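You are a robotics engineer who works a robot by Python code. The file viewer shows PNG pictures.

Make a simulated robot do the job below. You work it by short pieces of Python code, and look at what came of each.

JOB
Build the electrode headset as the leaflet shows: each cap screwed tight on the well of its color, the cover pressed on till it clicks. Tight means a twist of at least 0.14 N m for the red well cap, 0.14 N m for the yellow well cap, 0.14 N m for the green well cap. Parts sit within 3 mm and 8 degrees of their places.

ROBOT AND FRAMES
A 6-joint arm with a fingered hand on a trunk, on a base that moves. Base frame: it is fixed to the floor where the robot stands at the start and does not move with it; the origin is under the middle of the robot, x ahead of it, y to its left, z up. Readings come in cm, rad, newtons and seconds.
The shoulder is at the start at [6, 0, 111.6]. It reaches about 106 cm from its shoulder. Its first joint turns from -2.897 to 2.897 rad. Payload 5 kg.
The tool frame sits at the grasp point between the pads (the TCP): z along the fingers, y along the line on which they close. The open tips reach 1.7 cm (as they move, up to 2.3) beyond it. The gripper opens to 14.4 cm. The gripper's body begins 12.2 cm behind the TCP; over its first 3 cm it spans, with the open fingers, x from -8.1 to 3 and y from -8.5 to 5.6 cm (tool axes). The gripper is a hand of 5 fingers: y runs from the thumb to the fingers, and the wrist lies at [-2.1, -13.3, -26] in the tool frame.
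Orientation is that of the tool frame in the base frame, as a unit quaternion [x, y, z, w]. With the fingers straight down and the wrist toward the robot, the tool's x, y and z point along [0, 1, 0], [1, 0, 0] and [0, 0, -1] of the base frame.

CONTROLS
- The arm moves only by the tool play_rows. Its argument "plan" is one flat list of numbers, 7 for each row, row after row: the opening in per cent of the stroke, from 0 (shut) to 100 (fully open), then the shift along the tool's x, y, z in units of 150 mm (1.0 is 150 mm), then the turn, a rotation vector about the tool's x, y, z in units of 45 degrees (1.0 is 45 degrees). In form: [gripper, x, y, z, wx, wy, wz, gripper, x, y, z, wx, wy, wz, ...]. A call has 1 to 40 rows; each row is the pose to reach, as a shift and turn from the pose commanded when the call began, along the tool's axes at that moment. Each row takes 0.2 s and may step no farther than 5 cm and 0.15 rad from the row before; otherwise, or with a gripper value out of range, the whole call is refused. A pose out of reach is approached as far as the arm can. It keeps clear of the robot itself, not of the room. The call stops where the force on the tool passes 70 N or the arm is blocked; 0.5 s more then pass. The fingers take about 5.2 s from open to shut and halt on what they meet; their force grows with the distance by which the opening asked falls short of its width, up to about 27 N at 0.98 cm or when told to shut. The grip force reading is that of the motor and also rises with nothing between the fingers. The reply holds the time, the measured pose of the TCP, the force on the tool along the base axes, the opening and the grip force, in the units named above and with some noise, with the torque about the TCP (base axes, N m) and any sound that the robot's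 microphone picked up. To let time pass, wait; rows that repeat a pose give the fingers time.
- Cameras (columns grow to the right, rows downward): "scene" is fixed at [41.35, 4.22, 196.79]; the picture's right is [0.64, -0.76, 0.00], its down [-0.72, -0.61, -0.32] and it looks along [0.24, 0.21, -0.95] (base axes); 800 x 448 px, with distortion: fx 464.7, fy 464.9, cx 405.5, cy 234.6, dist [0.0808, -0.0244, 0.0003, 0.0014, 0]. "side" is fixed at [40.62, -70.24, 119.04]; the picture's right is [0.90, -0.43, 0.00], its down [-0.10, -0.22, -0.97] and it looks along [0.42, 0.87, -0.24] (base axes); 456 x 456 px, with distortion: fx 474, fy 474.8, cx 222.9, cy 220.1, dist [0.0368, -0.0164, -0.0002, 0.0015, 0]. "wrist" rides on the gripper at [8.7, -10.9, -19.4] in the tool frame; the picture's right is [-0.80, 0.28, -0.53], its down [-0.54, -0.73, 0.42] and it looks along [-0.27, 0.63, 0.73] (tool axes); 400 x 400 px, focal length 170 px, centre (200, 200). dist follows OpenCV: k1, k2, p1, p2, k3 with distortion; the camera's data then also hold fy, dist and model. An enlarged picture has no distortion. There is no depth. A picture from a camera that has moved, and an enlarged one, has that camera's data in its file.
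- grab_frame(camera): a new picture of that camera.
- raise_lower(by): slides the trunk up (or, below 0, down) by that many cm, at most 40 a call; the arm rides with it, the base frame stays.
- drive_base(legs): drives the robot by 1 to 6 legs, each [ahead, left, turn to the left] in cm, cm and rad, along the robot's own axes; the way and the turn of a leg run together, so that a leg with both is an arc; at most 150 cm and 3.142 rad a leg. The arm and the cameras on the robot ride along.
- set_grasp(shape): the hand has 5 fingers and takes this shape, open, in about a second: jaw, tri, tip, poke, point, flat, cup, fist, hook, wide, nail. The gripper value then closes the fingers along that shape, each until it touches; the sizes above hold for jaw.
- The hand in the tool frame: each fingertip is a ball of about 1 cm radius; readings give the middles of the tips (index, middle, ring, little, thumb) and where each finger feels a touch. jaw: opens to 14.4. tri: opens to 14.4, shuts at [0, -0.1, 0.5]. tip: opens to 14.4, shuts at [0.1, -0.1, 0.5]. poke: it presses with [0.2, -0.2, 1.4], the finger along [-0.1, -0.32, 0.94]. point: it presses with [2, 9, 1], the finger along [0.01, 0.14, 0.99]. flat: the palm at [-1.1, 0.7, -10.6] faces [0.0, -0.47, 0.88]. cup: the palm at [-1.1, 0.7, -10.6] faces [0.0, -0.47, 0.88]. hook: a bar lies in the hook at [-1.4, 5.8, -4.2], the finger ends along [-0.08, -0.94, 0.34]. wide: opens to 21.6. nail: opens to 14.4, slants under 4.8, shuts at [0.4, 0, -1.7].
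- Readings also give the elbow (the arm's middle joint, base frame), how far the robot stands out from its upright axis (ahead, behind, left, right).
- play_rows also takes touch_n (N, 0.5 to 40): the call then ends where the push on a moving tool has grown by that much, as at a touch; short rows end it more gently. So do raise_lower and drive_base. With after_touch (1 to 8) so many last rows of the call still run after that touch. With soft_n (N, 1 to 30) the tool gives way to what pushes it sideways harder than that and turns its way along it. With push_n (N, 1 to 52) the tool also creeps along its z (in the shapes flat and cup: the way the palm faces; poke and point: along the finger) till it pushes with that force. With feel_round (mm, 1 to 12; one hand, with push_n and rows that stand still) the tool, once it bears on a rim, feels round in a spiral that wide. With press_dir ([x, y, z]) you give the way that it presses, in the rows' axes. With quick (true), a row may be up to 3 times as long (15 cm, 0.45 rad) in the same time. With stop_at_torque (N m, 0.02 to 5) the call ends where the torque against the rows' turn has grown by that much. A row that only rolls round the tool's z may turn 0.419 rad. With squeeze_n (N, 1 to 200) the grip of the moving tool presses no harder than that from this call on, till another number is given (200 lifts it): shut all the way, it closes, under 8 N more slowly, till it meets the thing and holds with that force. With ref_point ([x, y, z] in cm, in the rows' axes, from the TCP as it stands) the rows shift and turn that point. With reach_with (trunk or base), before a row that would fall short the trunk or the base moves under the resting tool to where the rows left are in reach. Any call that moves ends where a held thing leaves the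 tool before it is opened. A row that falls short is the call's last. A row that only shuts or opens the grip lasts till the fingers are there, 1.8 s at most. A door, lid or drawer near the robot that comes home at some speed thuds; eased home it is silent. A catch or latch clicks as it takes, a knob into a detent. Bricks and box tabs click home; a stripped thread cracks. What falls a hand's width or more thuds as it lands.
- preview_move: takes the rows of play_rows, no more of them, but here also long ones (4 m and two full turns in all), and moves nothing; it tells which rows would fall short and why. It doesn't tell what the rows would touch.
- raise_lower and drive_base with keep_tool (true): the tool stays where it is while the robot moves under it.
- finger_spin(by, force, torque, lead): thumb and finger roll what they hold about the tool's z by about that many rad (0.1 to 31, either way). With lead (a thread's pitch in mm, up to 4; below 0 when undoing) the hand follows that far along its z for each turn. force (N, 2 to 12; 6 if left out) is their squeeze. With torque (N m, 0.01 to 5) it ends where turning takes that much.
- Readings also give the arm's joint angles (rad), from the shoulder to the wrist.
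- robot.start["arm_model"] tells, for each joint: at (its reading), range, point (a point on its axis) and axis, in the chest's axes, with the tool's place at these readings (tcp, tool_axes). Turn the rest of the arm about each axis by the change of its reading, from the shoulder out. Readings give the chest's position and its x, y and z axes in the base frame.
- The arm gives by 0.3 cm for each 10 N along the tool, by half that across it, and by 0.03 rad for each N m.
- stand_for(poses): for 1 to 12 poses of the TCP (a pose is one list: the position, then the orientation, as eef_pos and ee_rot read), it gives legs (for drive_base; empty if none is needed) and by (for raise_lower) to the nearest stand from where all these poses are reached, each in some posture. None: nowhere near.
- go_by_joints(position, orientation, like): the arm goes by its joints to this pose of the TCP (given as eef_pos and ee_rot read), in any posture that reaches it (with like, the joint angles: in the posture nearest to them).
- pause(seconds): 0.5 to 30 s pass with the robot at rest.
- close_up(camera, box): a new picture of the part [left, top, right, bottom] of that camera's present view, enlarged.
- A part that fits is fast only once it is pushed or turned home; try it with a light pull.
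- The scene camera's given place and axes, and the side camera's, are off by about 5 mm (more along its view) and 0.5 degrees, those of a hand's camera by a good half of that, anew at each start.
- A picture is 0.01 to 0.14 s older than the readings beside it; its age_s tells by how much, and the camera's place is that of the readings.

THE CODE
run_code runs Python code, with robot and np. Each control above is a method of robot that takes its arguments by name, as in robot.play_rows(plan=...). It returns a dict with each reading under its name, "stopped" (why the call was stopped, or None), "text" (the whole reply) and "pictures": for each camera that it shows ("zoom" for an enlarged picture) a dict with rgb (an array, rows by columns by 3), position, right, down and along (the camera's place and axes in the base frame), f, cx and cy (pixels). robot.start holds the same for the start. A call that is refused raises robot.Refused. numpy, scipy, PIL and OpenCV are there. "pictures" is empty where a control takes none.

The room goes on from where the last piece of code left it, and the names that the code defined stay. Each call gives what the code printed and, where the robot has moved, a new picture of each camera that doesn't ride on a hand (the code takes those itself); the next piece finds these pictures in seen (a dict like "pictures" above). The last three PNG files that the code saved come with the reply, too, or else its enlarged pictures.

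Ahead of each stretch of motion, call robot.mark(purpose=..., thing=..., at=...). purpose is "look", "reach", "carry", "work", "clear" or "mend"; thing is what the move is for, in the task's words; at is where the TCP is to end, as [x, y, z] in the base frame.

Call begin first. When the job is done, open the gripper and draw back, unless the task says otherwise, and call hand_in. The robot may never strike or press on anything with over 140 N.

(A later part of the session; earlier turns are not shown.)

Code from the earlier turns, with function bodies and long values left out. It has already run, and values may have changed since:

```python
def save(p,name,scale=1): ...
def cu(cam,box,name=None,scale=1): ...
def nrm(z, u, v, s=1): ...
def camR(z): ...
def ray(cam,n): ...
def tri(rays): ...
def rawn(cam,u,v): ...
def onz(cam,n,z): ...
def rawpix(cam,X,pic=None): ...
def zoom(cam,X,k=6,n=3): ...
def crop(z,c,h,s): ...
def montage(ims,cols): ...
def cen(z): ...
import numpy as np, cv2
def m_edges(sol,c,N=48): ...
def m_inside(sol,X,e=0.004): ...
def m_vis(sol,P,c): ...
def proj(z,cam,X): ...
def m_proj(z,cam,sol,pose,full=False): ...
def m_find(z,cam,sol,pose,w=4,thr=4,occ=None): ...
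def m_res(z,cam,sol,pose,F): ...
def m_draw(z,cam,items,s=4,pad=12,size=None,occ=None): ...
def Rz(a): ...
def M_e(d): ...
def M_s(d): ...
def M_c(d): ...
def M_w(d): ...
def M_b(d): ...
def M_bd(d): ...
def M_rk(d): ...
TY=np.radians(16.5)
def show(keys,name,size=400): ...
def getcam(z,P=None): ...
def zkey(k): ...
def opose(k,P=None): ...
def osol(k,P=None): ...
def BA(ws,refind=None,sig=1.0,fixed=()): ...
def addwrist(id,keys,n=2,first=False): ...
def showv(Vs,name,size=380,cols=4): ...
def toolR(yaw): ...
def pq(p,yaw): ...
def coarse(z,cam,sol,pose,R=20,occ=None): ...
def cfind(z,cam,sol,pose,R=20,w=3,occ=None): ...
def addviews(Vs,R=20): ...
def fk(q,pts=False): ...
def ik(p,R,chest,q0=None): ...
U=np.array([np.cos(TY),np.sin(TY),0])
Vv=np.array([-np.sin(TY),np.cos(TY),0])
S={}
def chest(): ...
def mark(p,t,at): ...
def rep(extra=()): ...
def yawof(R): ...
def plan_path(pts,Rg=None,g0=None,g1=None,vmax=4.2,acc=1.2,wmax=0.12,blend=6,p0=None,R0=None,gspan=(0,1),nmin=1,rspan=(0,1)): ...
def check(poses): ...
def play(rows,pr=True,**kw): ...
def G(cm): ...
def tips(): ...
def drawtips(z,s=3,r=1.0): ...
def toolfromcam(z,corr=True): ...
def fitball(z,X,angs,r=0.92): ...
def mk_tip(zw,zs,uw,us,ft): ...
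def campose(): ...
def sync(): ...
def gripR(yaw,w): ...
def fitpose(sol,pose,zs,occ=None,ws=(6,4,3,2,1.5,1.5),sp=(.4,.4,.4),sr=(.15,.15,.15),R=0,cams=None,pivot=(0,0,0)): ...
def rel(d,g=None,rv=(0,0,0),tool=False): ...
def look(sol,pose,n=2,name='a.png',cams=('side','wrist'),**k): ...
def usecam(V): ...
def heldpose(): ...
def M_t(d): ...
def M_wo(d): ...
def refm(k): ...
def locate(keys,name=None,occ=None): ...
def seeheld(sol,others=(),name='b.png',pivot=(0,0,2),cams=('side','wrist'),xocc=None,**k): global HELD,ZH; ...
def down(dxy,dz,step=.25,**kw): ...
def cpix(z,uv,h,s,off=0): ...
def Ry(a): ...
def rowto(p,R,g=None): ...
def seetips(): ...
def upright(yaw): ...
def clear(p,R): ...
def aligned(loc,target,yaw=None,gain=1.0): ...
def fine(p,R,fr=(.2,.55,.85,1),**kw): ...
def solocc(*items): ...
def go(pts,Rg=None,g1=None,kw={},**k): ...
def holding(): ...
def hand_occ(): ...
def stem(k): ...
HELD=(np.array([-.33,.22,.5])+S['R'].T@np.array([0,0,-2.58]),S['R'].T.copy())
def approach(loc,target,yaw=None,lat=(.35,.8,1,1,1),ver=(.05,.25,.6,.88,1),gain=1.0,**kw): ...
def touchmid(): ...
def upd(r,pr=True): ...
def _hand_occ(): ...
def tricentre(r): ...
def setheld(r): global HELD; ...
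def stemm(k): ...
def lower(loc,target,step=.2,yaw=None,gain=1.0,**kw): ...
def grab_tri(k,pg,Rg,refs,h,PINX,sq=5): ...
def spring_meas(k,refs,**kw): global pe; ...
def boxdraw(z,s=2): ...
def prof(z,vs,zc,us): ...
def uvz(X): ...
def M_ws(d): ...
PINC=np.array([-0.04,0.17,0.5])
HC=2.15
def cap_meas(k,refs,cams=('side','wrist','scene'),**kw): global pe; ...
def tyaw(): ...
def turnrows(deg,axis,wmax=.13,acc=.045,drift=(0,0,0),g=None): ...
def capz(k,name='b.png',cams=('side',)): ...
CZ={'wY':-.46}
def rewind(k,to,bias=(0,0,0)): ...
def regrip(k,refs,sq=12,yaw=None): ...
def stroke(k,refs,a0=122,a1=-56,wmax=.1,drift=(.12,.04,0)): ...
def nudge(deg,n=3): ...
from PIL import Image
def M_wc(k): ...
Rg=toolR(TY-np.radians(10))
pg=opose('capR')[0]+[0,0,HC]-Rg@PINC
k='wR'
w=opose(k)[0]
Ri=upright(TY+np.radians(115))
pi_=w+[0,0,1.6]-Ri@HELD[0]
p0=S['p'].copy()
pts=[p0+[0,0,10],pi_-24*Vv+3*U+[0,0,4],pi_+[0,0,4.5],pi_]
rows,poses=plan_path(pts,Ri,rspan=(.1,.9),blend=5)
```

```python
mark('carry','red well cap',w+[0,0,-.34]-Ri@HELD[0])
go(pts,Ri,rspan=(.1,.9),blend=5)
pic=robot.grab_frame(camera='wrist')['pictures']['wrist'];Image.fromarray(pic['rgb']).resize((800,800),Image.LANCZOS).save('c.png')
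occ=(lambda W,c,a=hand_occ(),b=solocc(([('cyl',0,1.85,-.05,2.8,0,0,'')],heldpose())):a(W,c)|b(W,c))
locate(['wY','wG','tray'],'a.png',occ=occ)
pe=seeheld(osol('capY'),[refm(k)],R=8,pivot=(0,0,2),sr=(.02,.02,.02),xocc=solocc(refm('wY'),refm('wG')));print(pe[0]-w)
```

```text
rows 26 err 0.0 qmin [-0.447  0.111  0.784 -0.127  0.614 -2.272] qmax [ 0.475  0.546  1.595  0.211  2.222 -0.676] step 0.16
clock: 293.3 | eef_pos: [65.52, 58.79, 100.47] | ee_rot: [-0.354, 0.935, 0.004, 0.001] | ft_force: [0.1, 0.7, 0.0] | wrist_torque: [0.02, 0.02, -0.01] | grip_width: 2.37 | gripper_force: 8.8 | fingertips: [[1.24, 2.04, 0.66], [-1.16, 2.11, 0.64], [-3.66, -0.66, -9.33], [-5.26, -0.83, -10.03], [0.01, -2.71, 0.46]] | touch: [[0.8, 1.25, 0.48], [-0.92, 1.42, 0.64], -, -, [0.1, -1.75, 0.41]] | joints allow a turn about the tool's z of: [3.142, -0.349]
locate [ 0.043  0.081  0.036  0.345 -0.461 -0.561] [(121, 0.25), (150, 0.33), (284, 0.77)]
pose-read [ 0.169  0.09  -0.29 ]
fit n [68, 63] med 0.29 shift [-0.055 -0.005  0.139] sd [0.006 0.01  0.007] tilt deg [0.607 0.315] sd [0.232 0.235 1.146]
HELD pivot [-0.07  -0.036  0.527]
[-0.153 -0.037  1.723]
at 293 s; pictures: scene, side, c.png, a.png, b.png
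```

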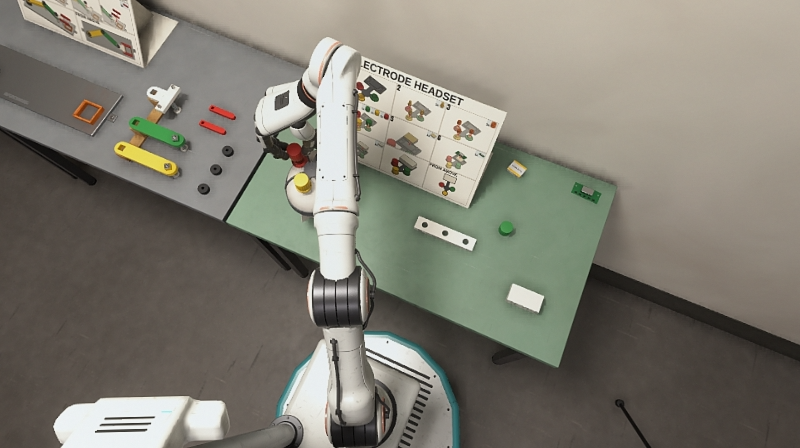

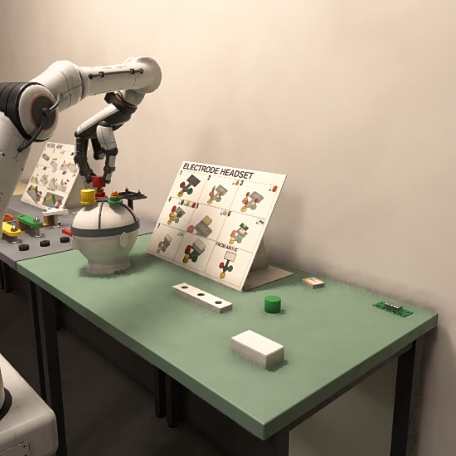

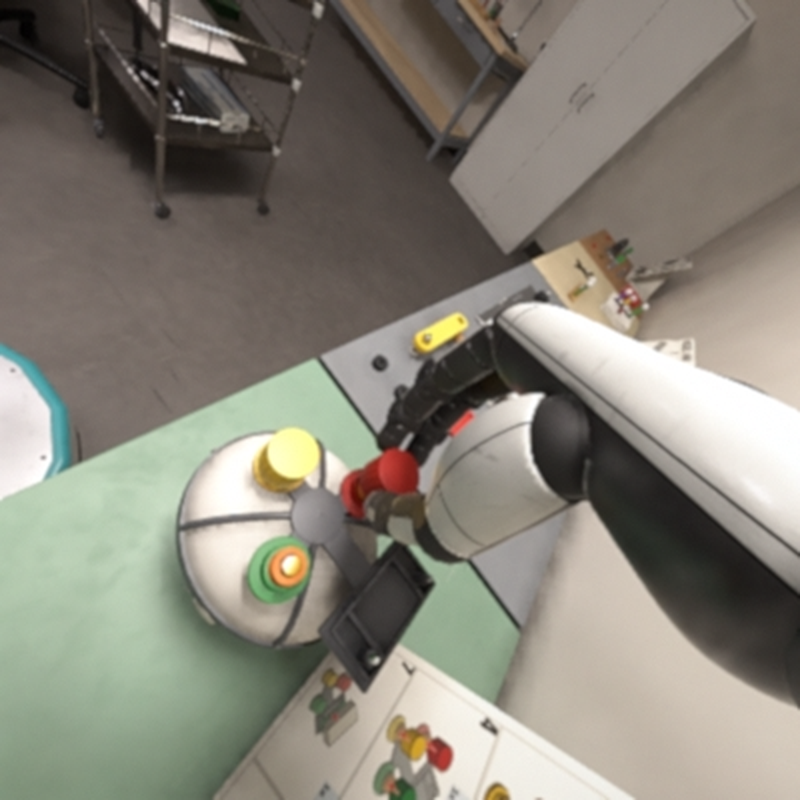

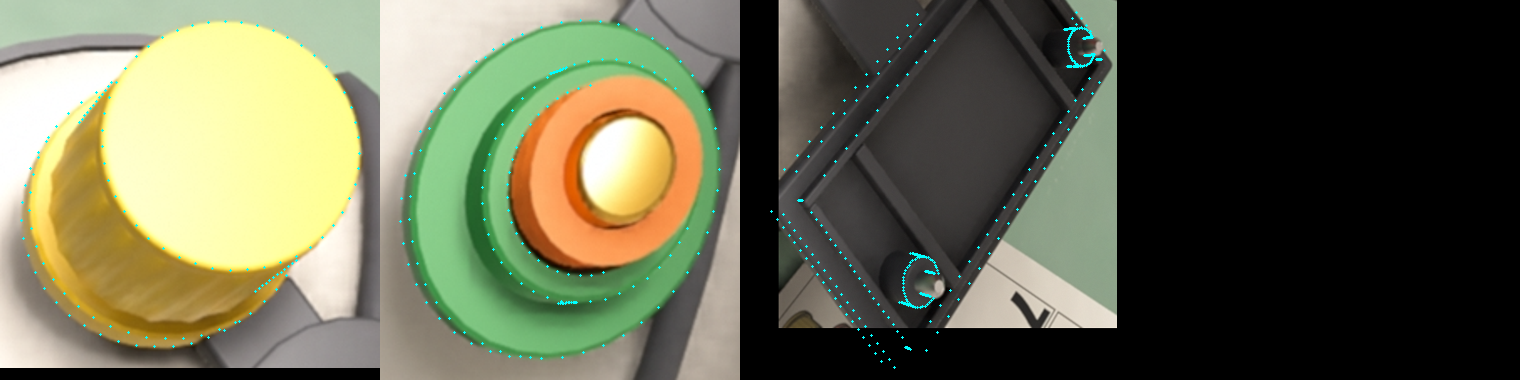

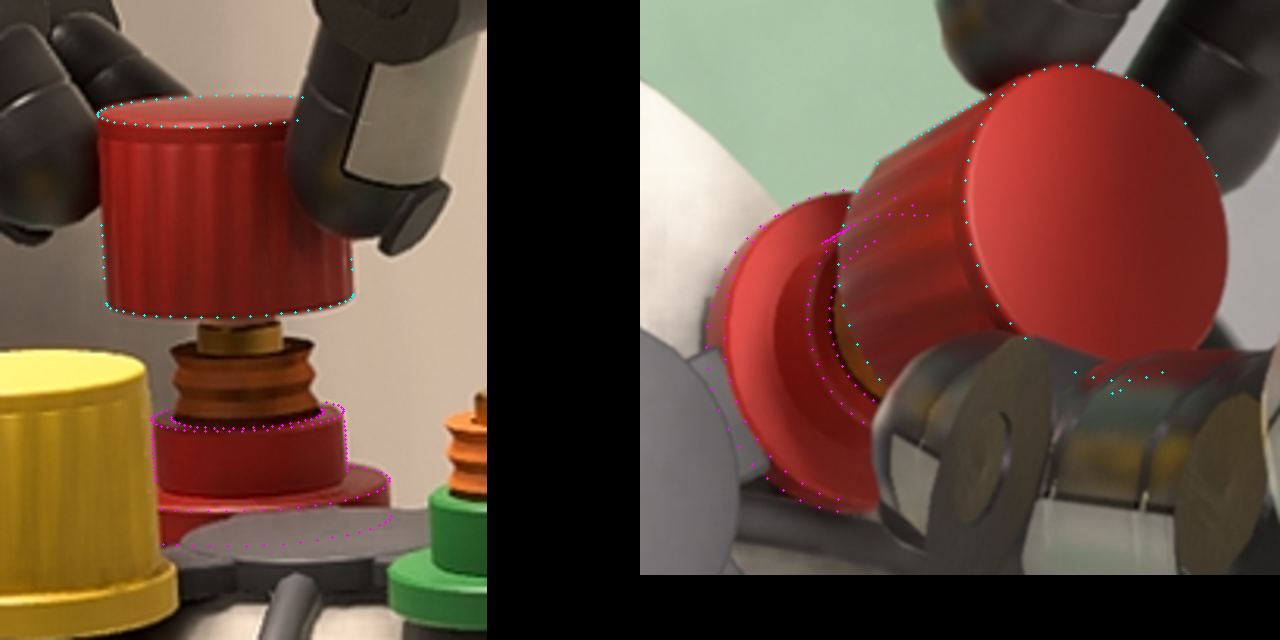

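```python
refs=['wY','wG','tray']
lower((0,0,0),w+[0,0,.27],step=.25,touch_n=2.5)
XO=solocc(refm('wY'),refm('wG'))
d=cap_meas(k,refs,xocc=XO)
```

```text
clock: 294.9 | eef_pos: [65.64, 58.92, 98.88] | ee_rot: [-0.355, 0.935, 0.005, 0.007] | ft_force: [0.9, 0.6, -0.1] | wrist_torque: [0.02, 0.02, -0.02] | grip_width: 2.43 | gripper_force: 9.1 | fingertips: [[1.24, 2.04, 0.66], [-1.3, 2.15, 0.62], [-3.66, -0.66, -9.33], [-5.26, -0.83, -10.03], [0.05, -2.67, 0.47]] | touch: [[0.81, 1.3, 0.58], [-0.88, 1.45, 0.44], -, -, [0.07, -1.84, 0.41]] | joints allow a turn about the tool's z of: [3.316, -0.349]
locate [-0.043  0.057  0.141  1.753 -1.351 -0.265] [(121, 0.29), (152, 0.3), (280, 0.84)]
pose-read [ 0.215  0.09  -0.063]
fit n [61, 59, 65] med 0.27 shift [ 0.014 -0.002 -0.002] sd [0.004 0.007 0.007] tilt deg [-0.321 -0.789] sd [0.2   0.21  1.146]
HELD pivot [-0.079 -0.047  0.529]
OFF [0.064 0.133 0.36 ]
at 295 s; pictures: scene, side, b.png
```

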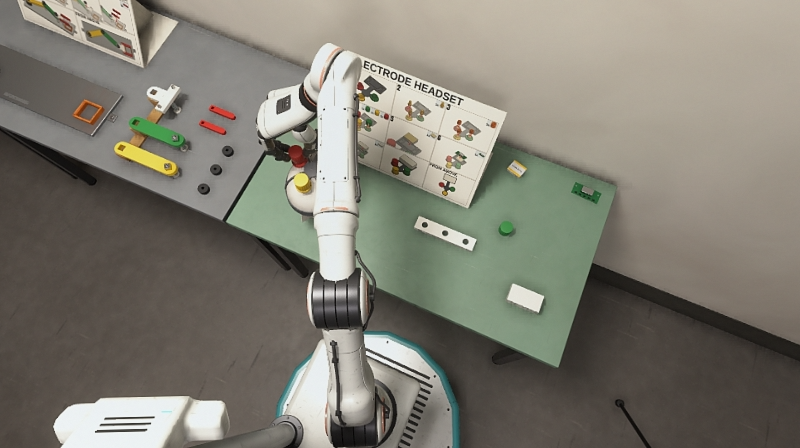

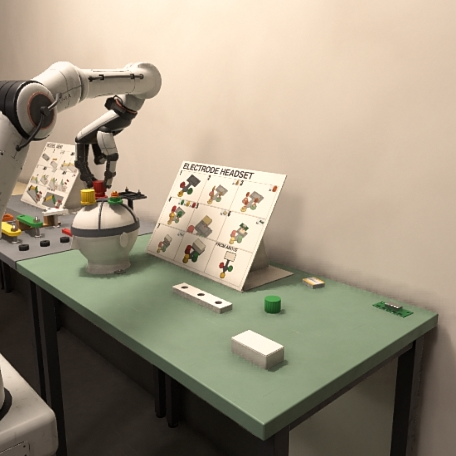

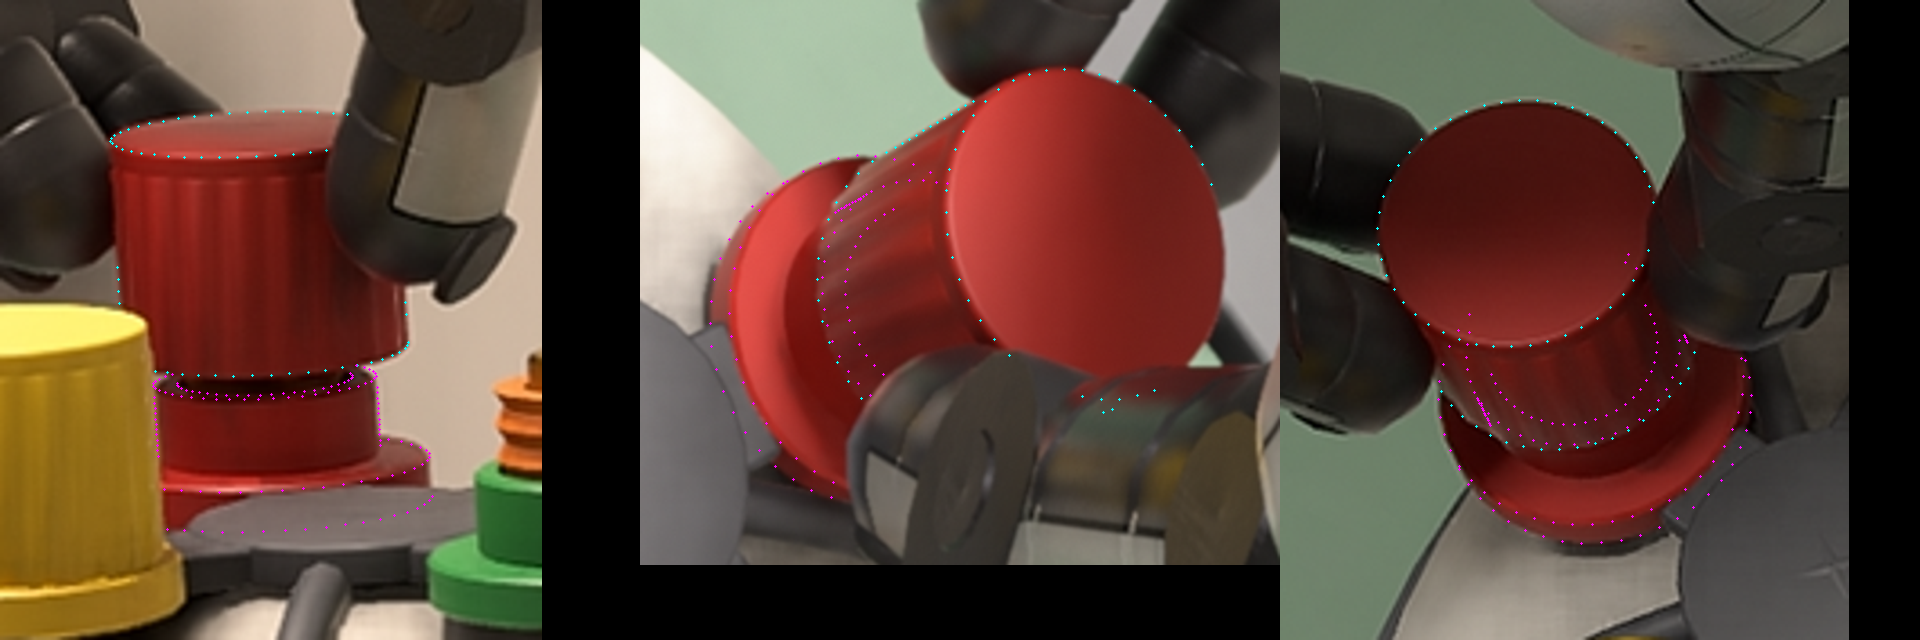

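```python
down(-d[:2]*.9,.85,step=.13,touch_n=2.5)
d=cap_meas(k,refs,xocc=XO)
```

```text
clock: 296.6 | eef_pos: [65.64, 58.84, 98.67] | ee_rot: [-0.355, 0.935, 0.006, 0.006] | ft_force: [-1.1, 0.2, 1.1] | wrist_torque: [0.03, 0.05, 0.0] | grip_width: 2.42 | gripper_force: 8.9 | fingertips: [[1.24, 2.04, 0.66], [-1.3, 2.15, 0.62], [-3.66, -0.66, -9.33], [-5.26, -0.83, -10.03], [-0.06, -2.71, 0.43]] | touch: [[0.85, 1.24, 0.6], [-0.93, 1.35, 0.51], -, -, [0.02, -1.76, 0.31]] | joints allow a turn about the tool's z of: [3.316, -0.349] | stopped in row 6: the force on the tool changed by as much as was asked; the commanded pose now lies on the row's line, as far along as the tool got
locate [-0.027  0.089  0.025  0.277 -0.801 -0.071] [(121, 0.24), (154, 0.33), (285, 0.78)]
pose-read [ 0.204 -0.045 -0.222]
fit n [58, 60, 65] med 0.24 shift [0.004 0.003 0.033] sd [0.004 0.007 0.007] tilt deg [ 0.463 -1.217] sd [0.194 0.205 1.146]
HELD pivot [-0.085 -0.048  0.496]
OFF [ 0.029 -0.063  0.024]
at 297 s; pictures: scene, side, b.png
```

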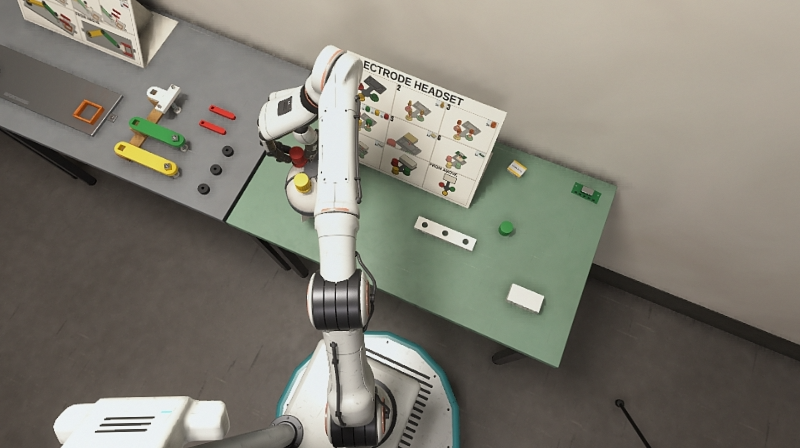

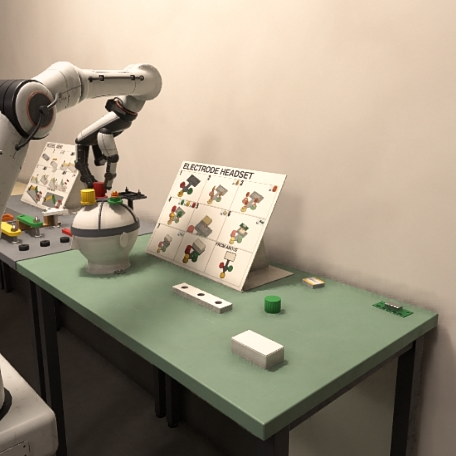

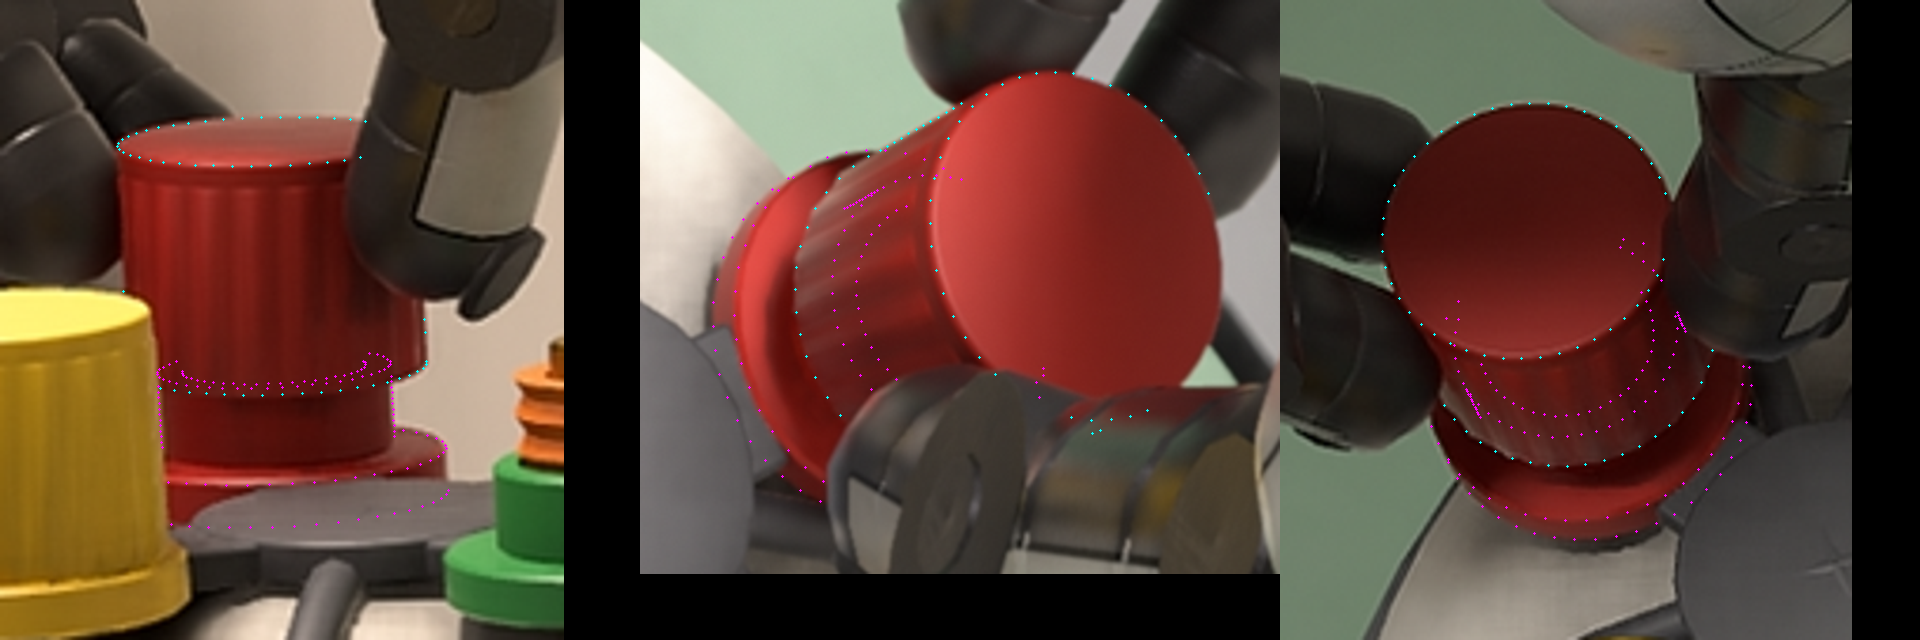

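```python
play([rel([-d[0]*.6,-d[1]*.6,0.03]),rel([-d[0],-d[1],0.0])]+[rel([-d[0],-d[1],-.11*(i+1)]) for i in range(5)],touch_n=2.5)
d=cap_meas(k,refs,xocc=XO)
```

```text
clock: 298.0 | eef_pos: [65.61, 58.76, 98.53] | ee_rot: [-0.355, 0.935, 0.006, 0.006] | ft_force: [-0.6, 1.6, 1.8] | wrist_torque: [0.0, 0.03, 0.01] | grip_width: 2.41 | gripper_force: 9.2 | fingertips: [[1.19, 1.83, 0.45], [-1.3, 2.15, 0.62], [-3.66, -0.66, -9.33], [-5.26, -0.83, -10.03], [-0.05, -2.67, 0.48]] | touch: [[0.81, 1.38, 0.58], [-0.87, 1.39, 0.52], -, -, [0.03, -1.82, 0.41]] | joints allow a turn about the tool's z of: [3.316, -0.349] | stopped in row 4: the force on the tool changed by as much as was asked; the commanded pose now lies on the row's line, as far along as the tool got
locate [-0.01   0.116  0.088 -0.599 -0.124  0.933] [(121, 0.3), (151, 0.32), (283, 0.8)]
pose-read [ 0.287  0.092 -0.082]
fit n [54, 50, 60] med 0.22 shift [ 0.041  0.02  -0.001] sd [0.005 0.007 0.007] tilt deg [ 1.288 -0.582] sd [0.193 0.217 1.146]
HELD pivot [-0.129 -0.06   0.497]
OFF [ 0.095 -0.009  0.024]
at 298 s; pictures: scene, side, b.png
```

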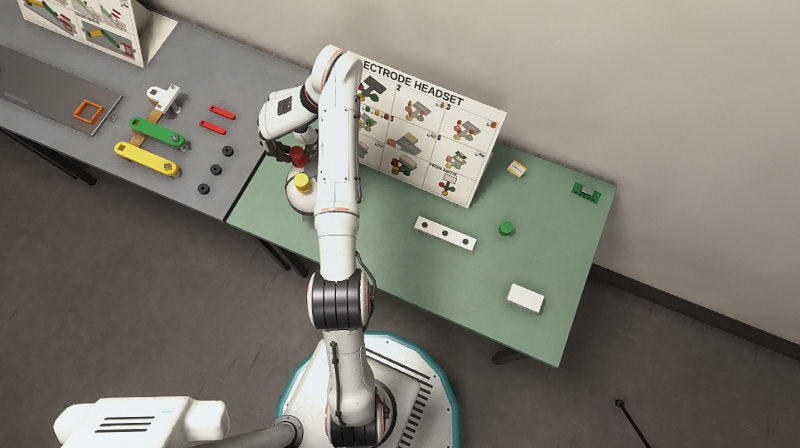

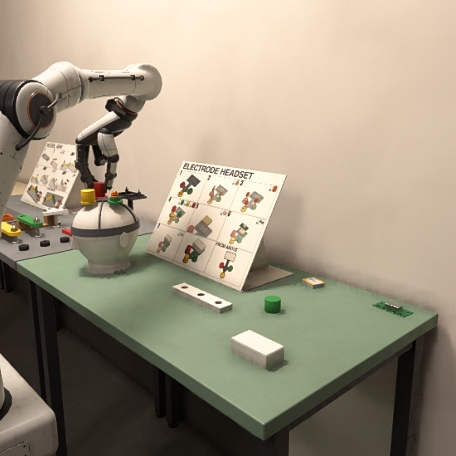

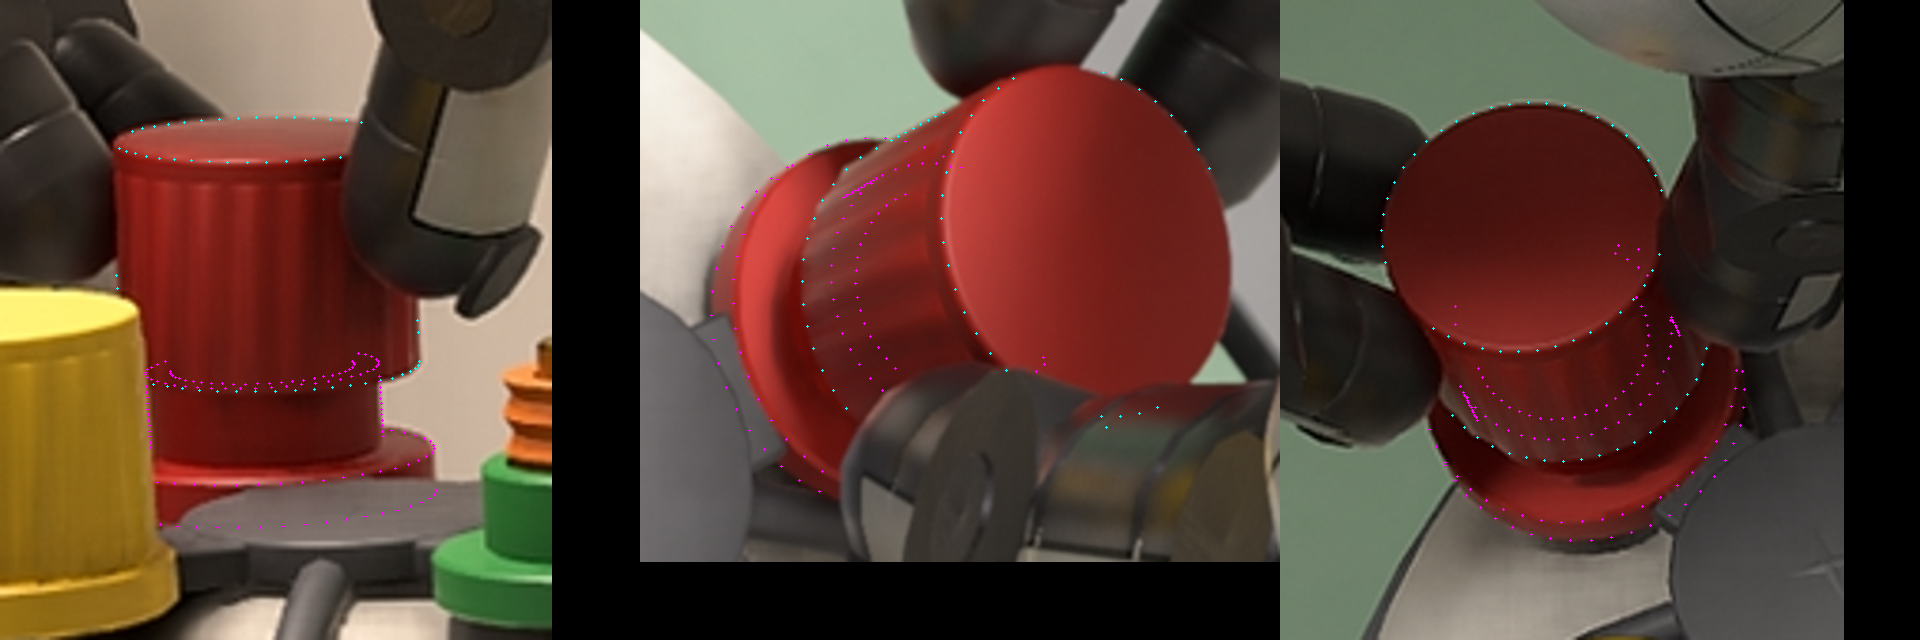

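```python
play([rel([-.14*a,.02*a,0]) for a in (.35,.7,1,1,1,1)],push_n=2)
d=cap_meas(k,refs,xocc=XO)
```

```text
clock: 299.4 | eef_pos: [65.44, 58.8, 98.2] | ee_rot: [-0.355, 0.935, 0.005, 0.007] | ft_force: [1.0, 1.3, -0.8] | mean force: [0.33, 0.63, -0.21] | wrist_torque: [-0.03, 0.0, -0.01] | grip_width: 2.45 | gripper_force: 9.4 | fingertips: [[1.23, 2.05, 0.45], [-1.3, 2.15, 0.62], [-3.66, -0.66, -9.33], [-5.26, -0.83, -10.03], [0.03, -2.61, 0.49]] | touch: [[0.65, 1.33, 0.52], [-0.83, 1.44, 0.5], -, -, [0.05, -1.8, 0.38]] | joints allow a turn about the tool's z of: [3.316, -0.524]
locate [ 0.131  0.035  0.02   1.117  0.519 -0.598] [(122, 0.22), (154, 0.41), (271, 0.85)]
pose-read [0.28  0.092 0.004]
fit n [55, 59, 64] med 0.23 shift [-0.012 -0.037 -0.016] sd [0.005 0.007 0.007] tilt deg [-0.252 -0.973] sd [0.202 0.21  1.146]
HELD pivot [-0.095 -0.079  0.513]
OFF [-0.039  0.007 -0.237]
at 299 s; pictures: scene, side, b.png
```

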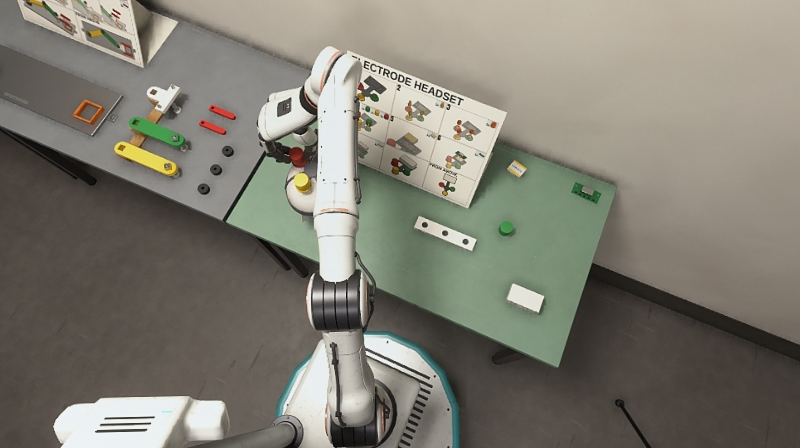

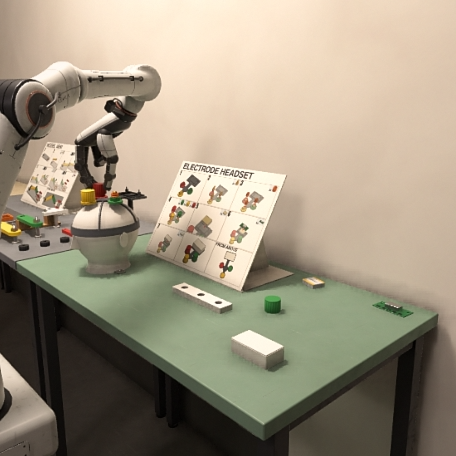

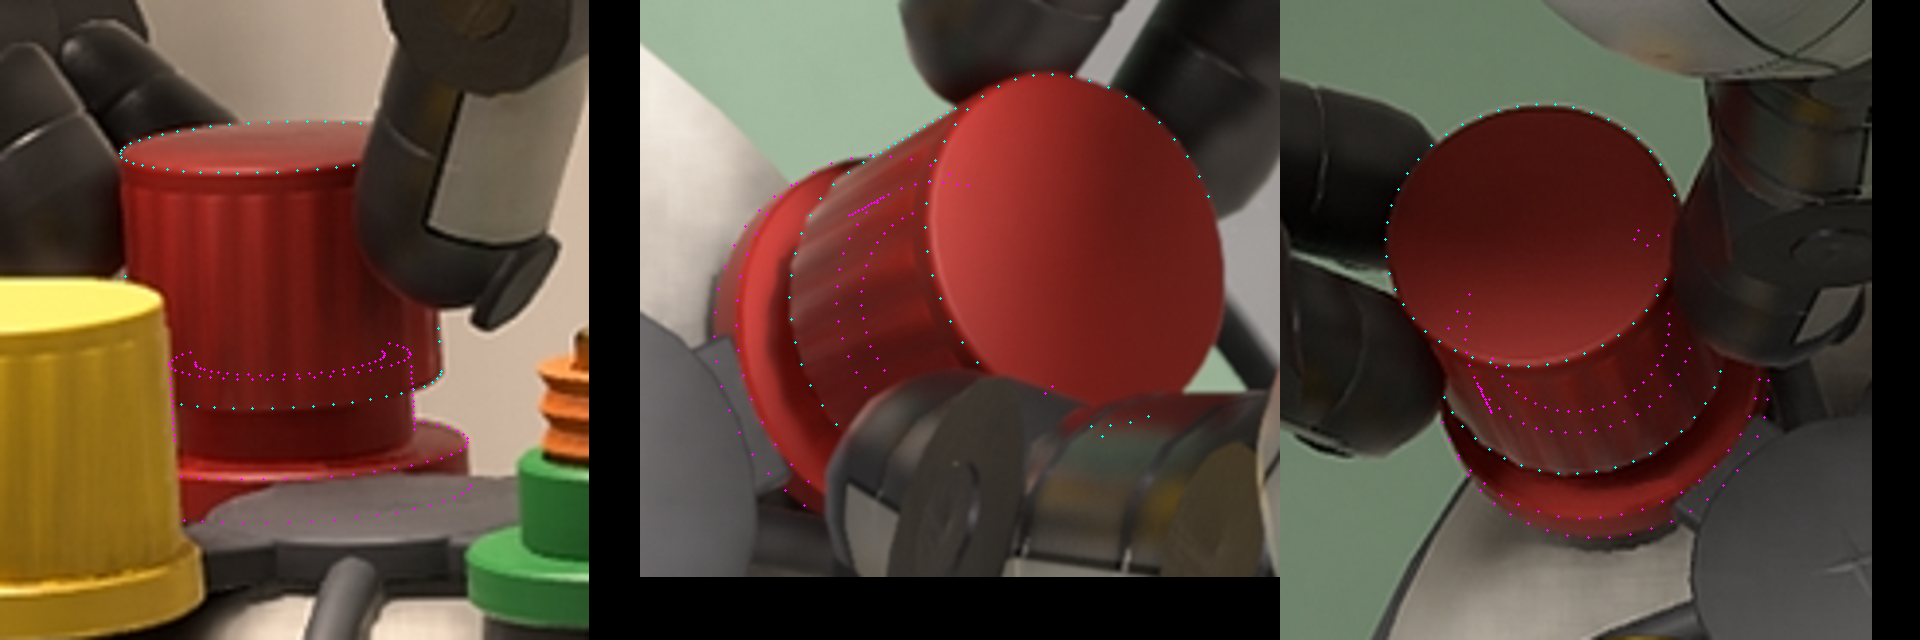

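```python
mark('work','red well cap',S['p']+[0,0,-.7])
CZ[k]=-.34;TURN={k:0}
y0=tyaw()
rows=[rel([0,0,0])]*3+turnrows(-56-y0,w,wmax=.11,drift=(.12,.05,0));print(len(rows))
play(rows,push_n=3,stop_at_torque=.12,squeeze_n=11)
sync();TURN[k]+=y0-tyaw();CZ[k]=-.44;capz(k);print(tyaw(),TURN)
```

```text
33
clock: 306.4 | eef_pos: [65.96, 58.94, 98.18] | ee_rot: [0.905, 0.424, -0.002, 0.002] | ft_force: [-1.8, -0.4, 4.5] | wrist_torque: [0.01, 0.02, 0.03] | grip_width: 2.31 | gripper_force: 10.8 | fingertips: [[1.13, 2.08, 0.61], [-1.16, 2.12, 0.58], [-3.66, -0.66, -9.33], [-5.26, -0.83, -10.03], [-0.05, -2.71, 0.51]] | touch: [[0.76, 1.35, 0.65], [-0.86, 1.47, 0.51], -, -, [0.14, -1.75, 0.4]] | joints allow a turn about the tool's z of: [0.175, -3.316]
cam-read [ 0.082  0.004 -0.068] [ 2.005 -4.155 -1.699]
fit n [62] med 0.44 shift [-0.    -0.001  0.001] sd [0.011 0.02  0.008] tilt deg [ 0.326 -0.524] sd [0.289 0.334 0.573]
cap bottom -0.439
-56.22515092028337 {'wR': np.float64(171.2960376145718)}
at 306 s; pictures: scene, side, b.png
```

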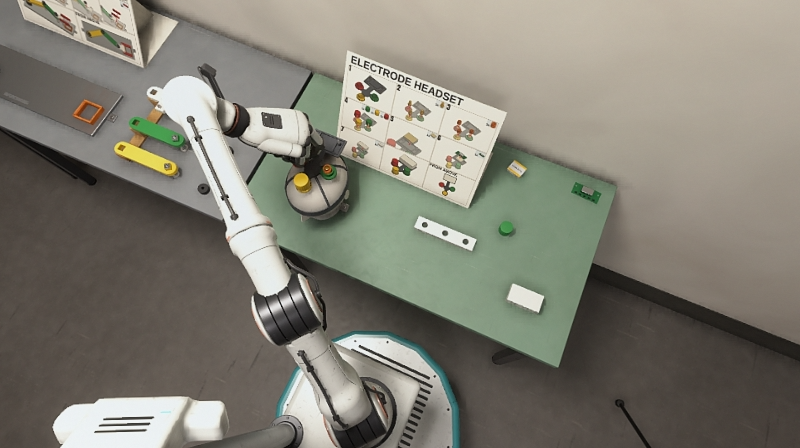

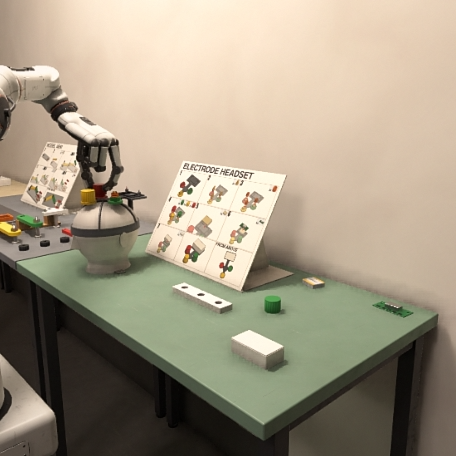

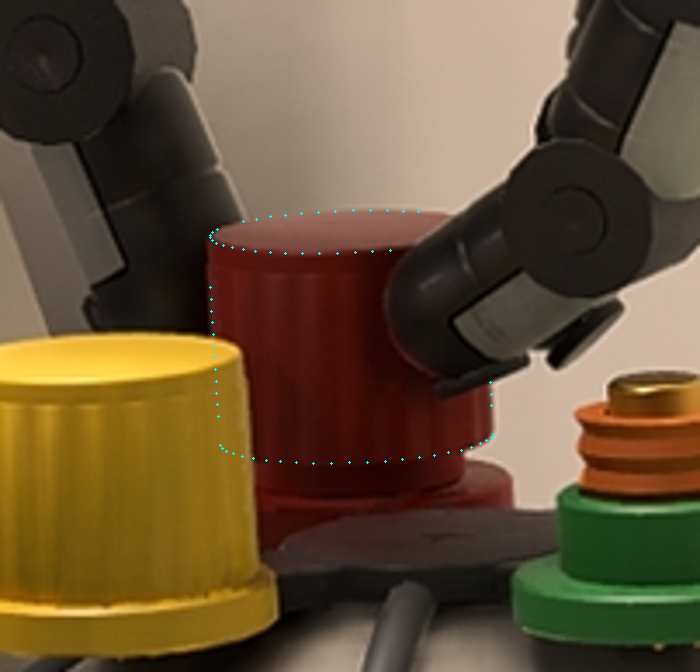

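```python
GO=4.3
def rewind(k,to,bias=(0,0,0)):
    w=opose(k)[0];g=G(GO);A=np.radians(to-tyaw());n=1
    while True:
        i=np.arange(n);v=np.minimum(.25,.07*np.minimum(i+.8,n-i-.2))
        if v.sum()>=A: break
        n+=1
    f=np.cumsum(v)/v.sum()
    play([[g,0,0,0,0,0,0]]+[[g,0,0,0,0,0,-A*a/(np.pi/4)] for a in f])
st=stroke(k,refs,a0=122,a1=-56,wmax=.12,drift=(.05,.03,0));TURN[k]+=122-tyaw();print(TURN,st)
```

```text
clock: 311.5 | eef_pos: [65.97, 59.15, 97.86] | ee_rot: [-0.413, 0.911, -0.003, -0.003] | ft_force: [0.3, -0.1, -0.4] | wrist_torque: [0.02, 0.01, 0.02] | grip_width: 4.09 | gripper_force: 0.0 | fingertips: [[1.16, 3.07, 0.6], [-1.08, 3.25, 0.6], [-3.4, -1.0, -7.85], [-5.18, -1.24, -8.8], [0.0, -3.28, 0.57]] | joints allow a turn about the tool's z of: [3.316, -0.175]
locate [-0.048  0.092  0.024  0.165 -0.447 -1.101] [(120, 0.21), (151, 0.37), (257, 0.78)]
pose-read [ 0.237 -0.053 -0.115]
regrip err [ 0.267  0.272 -0.396]
clock: 313.2 | eef_pos: [65.61, 58.73, 98.33] | ee_rot: [-0.411, 0.911, -0.001, -0.006] | ft_force: [-1.3, -0.3, 0.2] | wrist_torque: [0.04, 0.02, 0.05] | grip_width: 2.59 | gripper_force: 7.1 | fingertips: [[1.16, 2.09, 0.58], [-1.23, 2.19, 0.58], [-3.58, -1.03, -8.39], [-5.09, -1.05, -9.29], [0.0, -2.69, 0.4]] | touch: [[0.81, 1.4, 0.62], [-0.86, 1.5, 0.5], -, -, [0.07, -1.68, 0.31]] | joints allow a turn about the tool's z of: [3.316, -0.349]
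clock: 319.2 | eef_pos: [65.81, 58.98, 98.08] | ee_rot: [0.905, 0.426, -0.001, 0.003] | ft_force: [4.7, 0.2, 2.9] | wrist_torque: [-0.04, -0.09, 0.03] | grip_width: 2.43 | gripper_force: 9.8 | fingertips: [[1.16, 2.09, 0.58], [-1.23, 2.19, 0.58], [-3.64, -0.59, -9.25], [-5.27, -0.8, -9.97], [-0.05, -2.61, 0.41]] | touch: [[0.81, 1.38, 0.62], [-0.88, 1.48, 0.48], -, -, [0.11, -1.68, 0.39]] | joints allow a turn about the tool's z of: [0.175, -3.316]
cam-read [ 0.05  -0.031 -0.133] [ 3.692 -3.329  1.821]
fit n [60] med 0.4 shift [-0.004 -0.     0.007] sd [0.011 0.02  0.009] tilt deg [ 0.384 -0.174] sd [0.295 0.304 0.573]
cap bottom -0.533
yaw -56.2 

{'wR': np.float64(349.4548880568513)} None
at 319 s; pictures: scene, side, b.png
```

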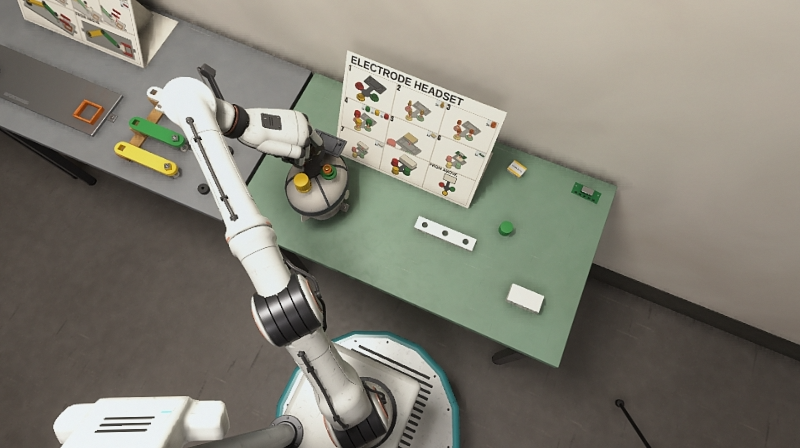

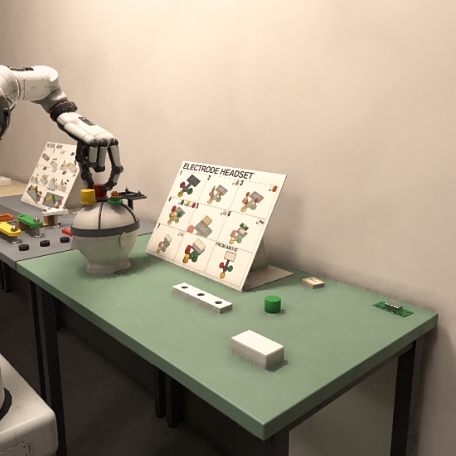

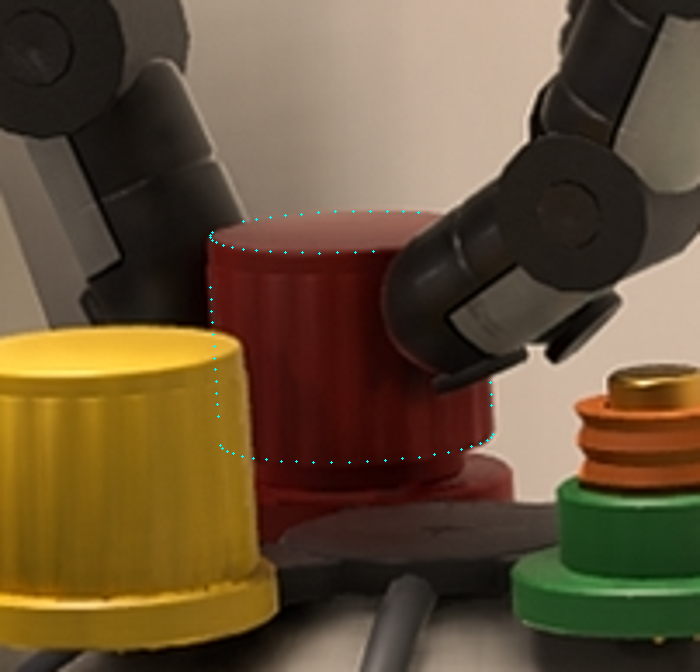

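```python
RB=np.array([-.12,-.15,.2])
def rewind(k,to):
    g=G(GO);A=np.radians(to-tyaw());n=1
    while True:
        i=np.arange(n);v=np.minimum(.25,.07*np.minimum(i+.8,n-i-.2))
        if v.sum()>=A: break
        n+=1
    f=np.cumsum(v)/v.sum();b=S['R'].T@RB/15
    play([[g,0,0,0,0,0,0]]+[[g,*(b*a),0,0,-A*a/(np.pi/4)] for a in f])
for i in range(2):
    st=stroke(k,refs,a0=122,a1=-56,wmax=.12,drift=(.17,.03,0));TURN[k]+=122-tyaw();print(TURN,st)
    if st: break
```

```text
clock: 325.0 | eef_pos: [65.49, 58.71, 97.92] | ee_rot: [-0.411, 0.911, 0.0, -0.003] | ft_force: [0.5, 0.5, 0.3] | wrist_torque: [0.0, 0.03, 0.01] | grip_width: 4.07 | gripper_force: 0.0 | fingertips: [[1.32, 3.19, 0.64], [-1.16, 3.2, 0.65], [-3.54, -0.99, -7.86], [-5.22, -1.06, -8.8], [-0.05, -3.33, 0.56]] | joints allow a turn about the tool's z of: [3.316, -0.349]
locate [-0.089  0.03  -0.16  -0.403 -0.817 -0.381] [(119, 0.2), (152, 0.5), (261, 0.78)]
pose-read [ 0.253  0.215 -0.013]
regrip err [-0.197  0.1   -0.141]
clock: 327.4 | eef_pos: [65.72, 58.74, 97.98] | ee_rot: [-0.413, 0.911, -0.001, -0.005] | ft_force: [0.5, -0.8, -0.5] | wrist_torque: [0.03, 0.0, 0.05] | grip_width: 2.46 | gripper_force: 9.9 | fingertips: [[1.3, 2.05, 0.51], [-1.3, 2.26, 0.59], [-3.52, -0.81, -9.07], [-5.25, -0.8, -9.88], [-0.01, -2.49, 0.38]] | touch: [[0.79, 1.45, 0.45], [-0.93, 1.57, 0.6], -, -, [0.05, -1.71, 0.41]] | joints allow a turn about the tool's z of: [3.316, -0.349]
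clock: 333.4 | eef_pos: [65.79, 58.94, 97.9] | ee_rot: [0.905, 0.426, -0.002, -0.001] | ft_force: [0.7, 3.4, 3.0] | wrist_torque: [-0.06, -0.01, 0.04] | grip_width: 2.38 | gripper_force: 9.7 | fingertips: [[1.3, 2.05, 0.51], [-1.3, 2.26, 0.59], [-3.5, -0.59, -9.27], [-5.2, -0.71, -10.03], [-0.15, -2.55, 0.49]] | touch: [[0.81, 1.57, 0.46], [-0.95, 1.43, 0.53], -, -, [0.04, -1.62, 0.47]] | joints allow a turn about the tool's z of: [0.175, -3.491]
cam-read [0.025 0.217 0.025] [1.427 0.68  0.822]
fit n [66] med 0.54 shift [-0.005 -0.    -0.001] sd [0.011 0.02  0.008] tilt deg [ 0.34  -0.303] sd [0.302 0.323 0.573]
cap bottom -0.634
yaw -56.1 

{'wR': np.float64(527.5738410933498)} None
clock: 339.3 | eef_pos: [65.71, 58.76, 98.09] | ee_rot: [-0.412, 0.911, 0.0, -0.003] | ft_force: [-0.3, 0.0, 0.2] | wrist_torque: [-0.01, 0.0, 0.03] | grip_width: 4.4 | gripper_force: 0.1 | fingertips: [[1.37, 3.03, 0.63], [-1.21, 3.14, 0.46], [-3.51, -1.04, -7.96], [-5.11, -1.22, -8.81], [-0.05, -3.3, 0.43]] | joints allow a turn about the tool's z of: [3.316, -0.349]
locate [ 0.037  0.1   -0.015  0.289 -0.015 -1.801] [(121, 0.19), (152, 0.44), (265, 0.81)]
pose-read [ 0.207  0.208 -0.151]
regrip err [-0.023  0.143 -0.007]
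clock: 340.9 | eef_pos: [65.68, 58.75, 98.01] | ee_rot: [-0.412, 0.911, 0.001, 0.001] | ft_force: [-1.1, -0.7, 0.2] | wrist_torque: [0.01, -0.02, -0.02] | grip_width: 2.8 | gripper_force: 6.4 | fingertips: [[1.25, 2.13, 0.58], [-1.14, 2.38, 0.56], [-3.56, -0.87, -8.5], [-5.08, -1.05, -9.33], [0.02, -2.56, 0.4]] | touch: [[0.81, 1.49, 0.5], [-0.87, 1.59, 0.45], -, -, [0.06, -1.72, 0.47]] | joints allow a turn about the tool's z of: [3.316, -0.349]
clock: 346.9 | eef_pos: [65.77, 59.04, 97.92] | ee_rot: [0.905, 0.426, 0.001, -0.002] | ft_force: [1.5, 3.3, 2.2] | wrist_torque: [0.01, -0.05, 0.0] | grip_width: 2.58 | gripper_force: 9.7 | fingertips: [[1.26, 1.98, 0.59], [-1.25, 2.28, 0.56], [-3.57, -0.59, -9.22], [-5.34, -0.84, -9.98], [0.02, -2.56, 0.4]] | touch: [[0.96, 1.47, 0.55], [-1.05, 1.44, 0.47], -, -, [0.07, -1.68, 0.36]] | joints allow a turn about the tool's z of: [0.349, -3.491]
cam-read [ 0.023 -0.025 -0.009] [ 0.152 -0.396 -0.85 ]
fit n [60] med 0.53 shift [-0.008  0.001  0.   ] sd [0.011 0.02  0.009] tilt deg [ 0.339 -0.186] sd [0.312 0.342 0.573]
cap bottom -0.734
yaw -56.1 

{'wR': np.float64(705.6250102049346)} None
at 347 s; pictures: scene, side, b.png
```

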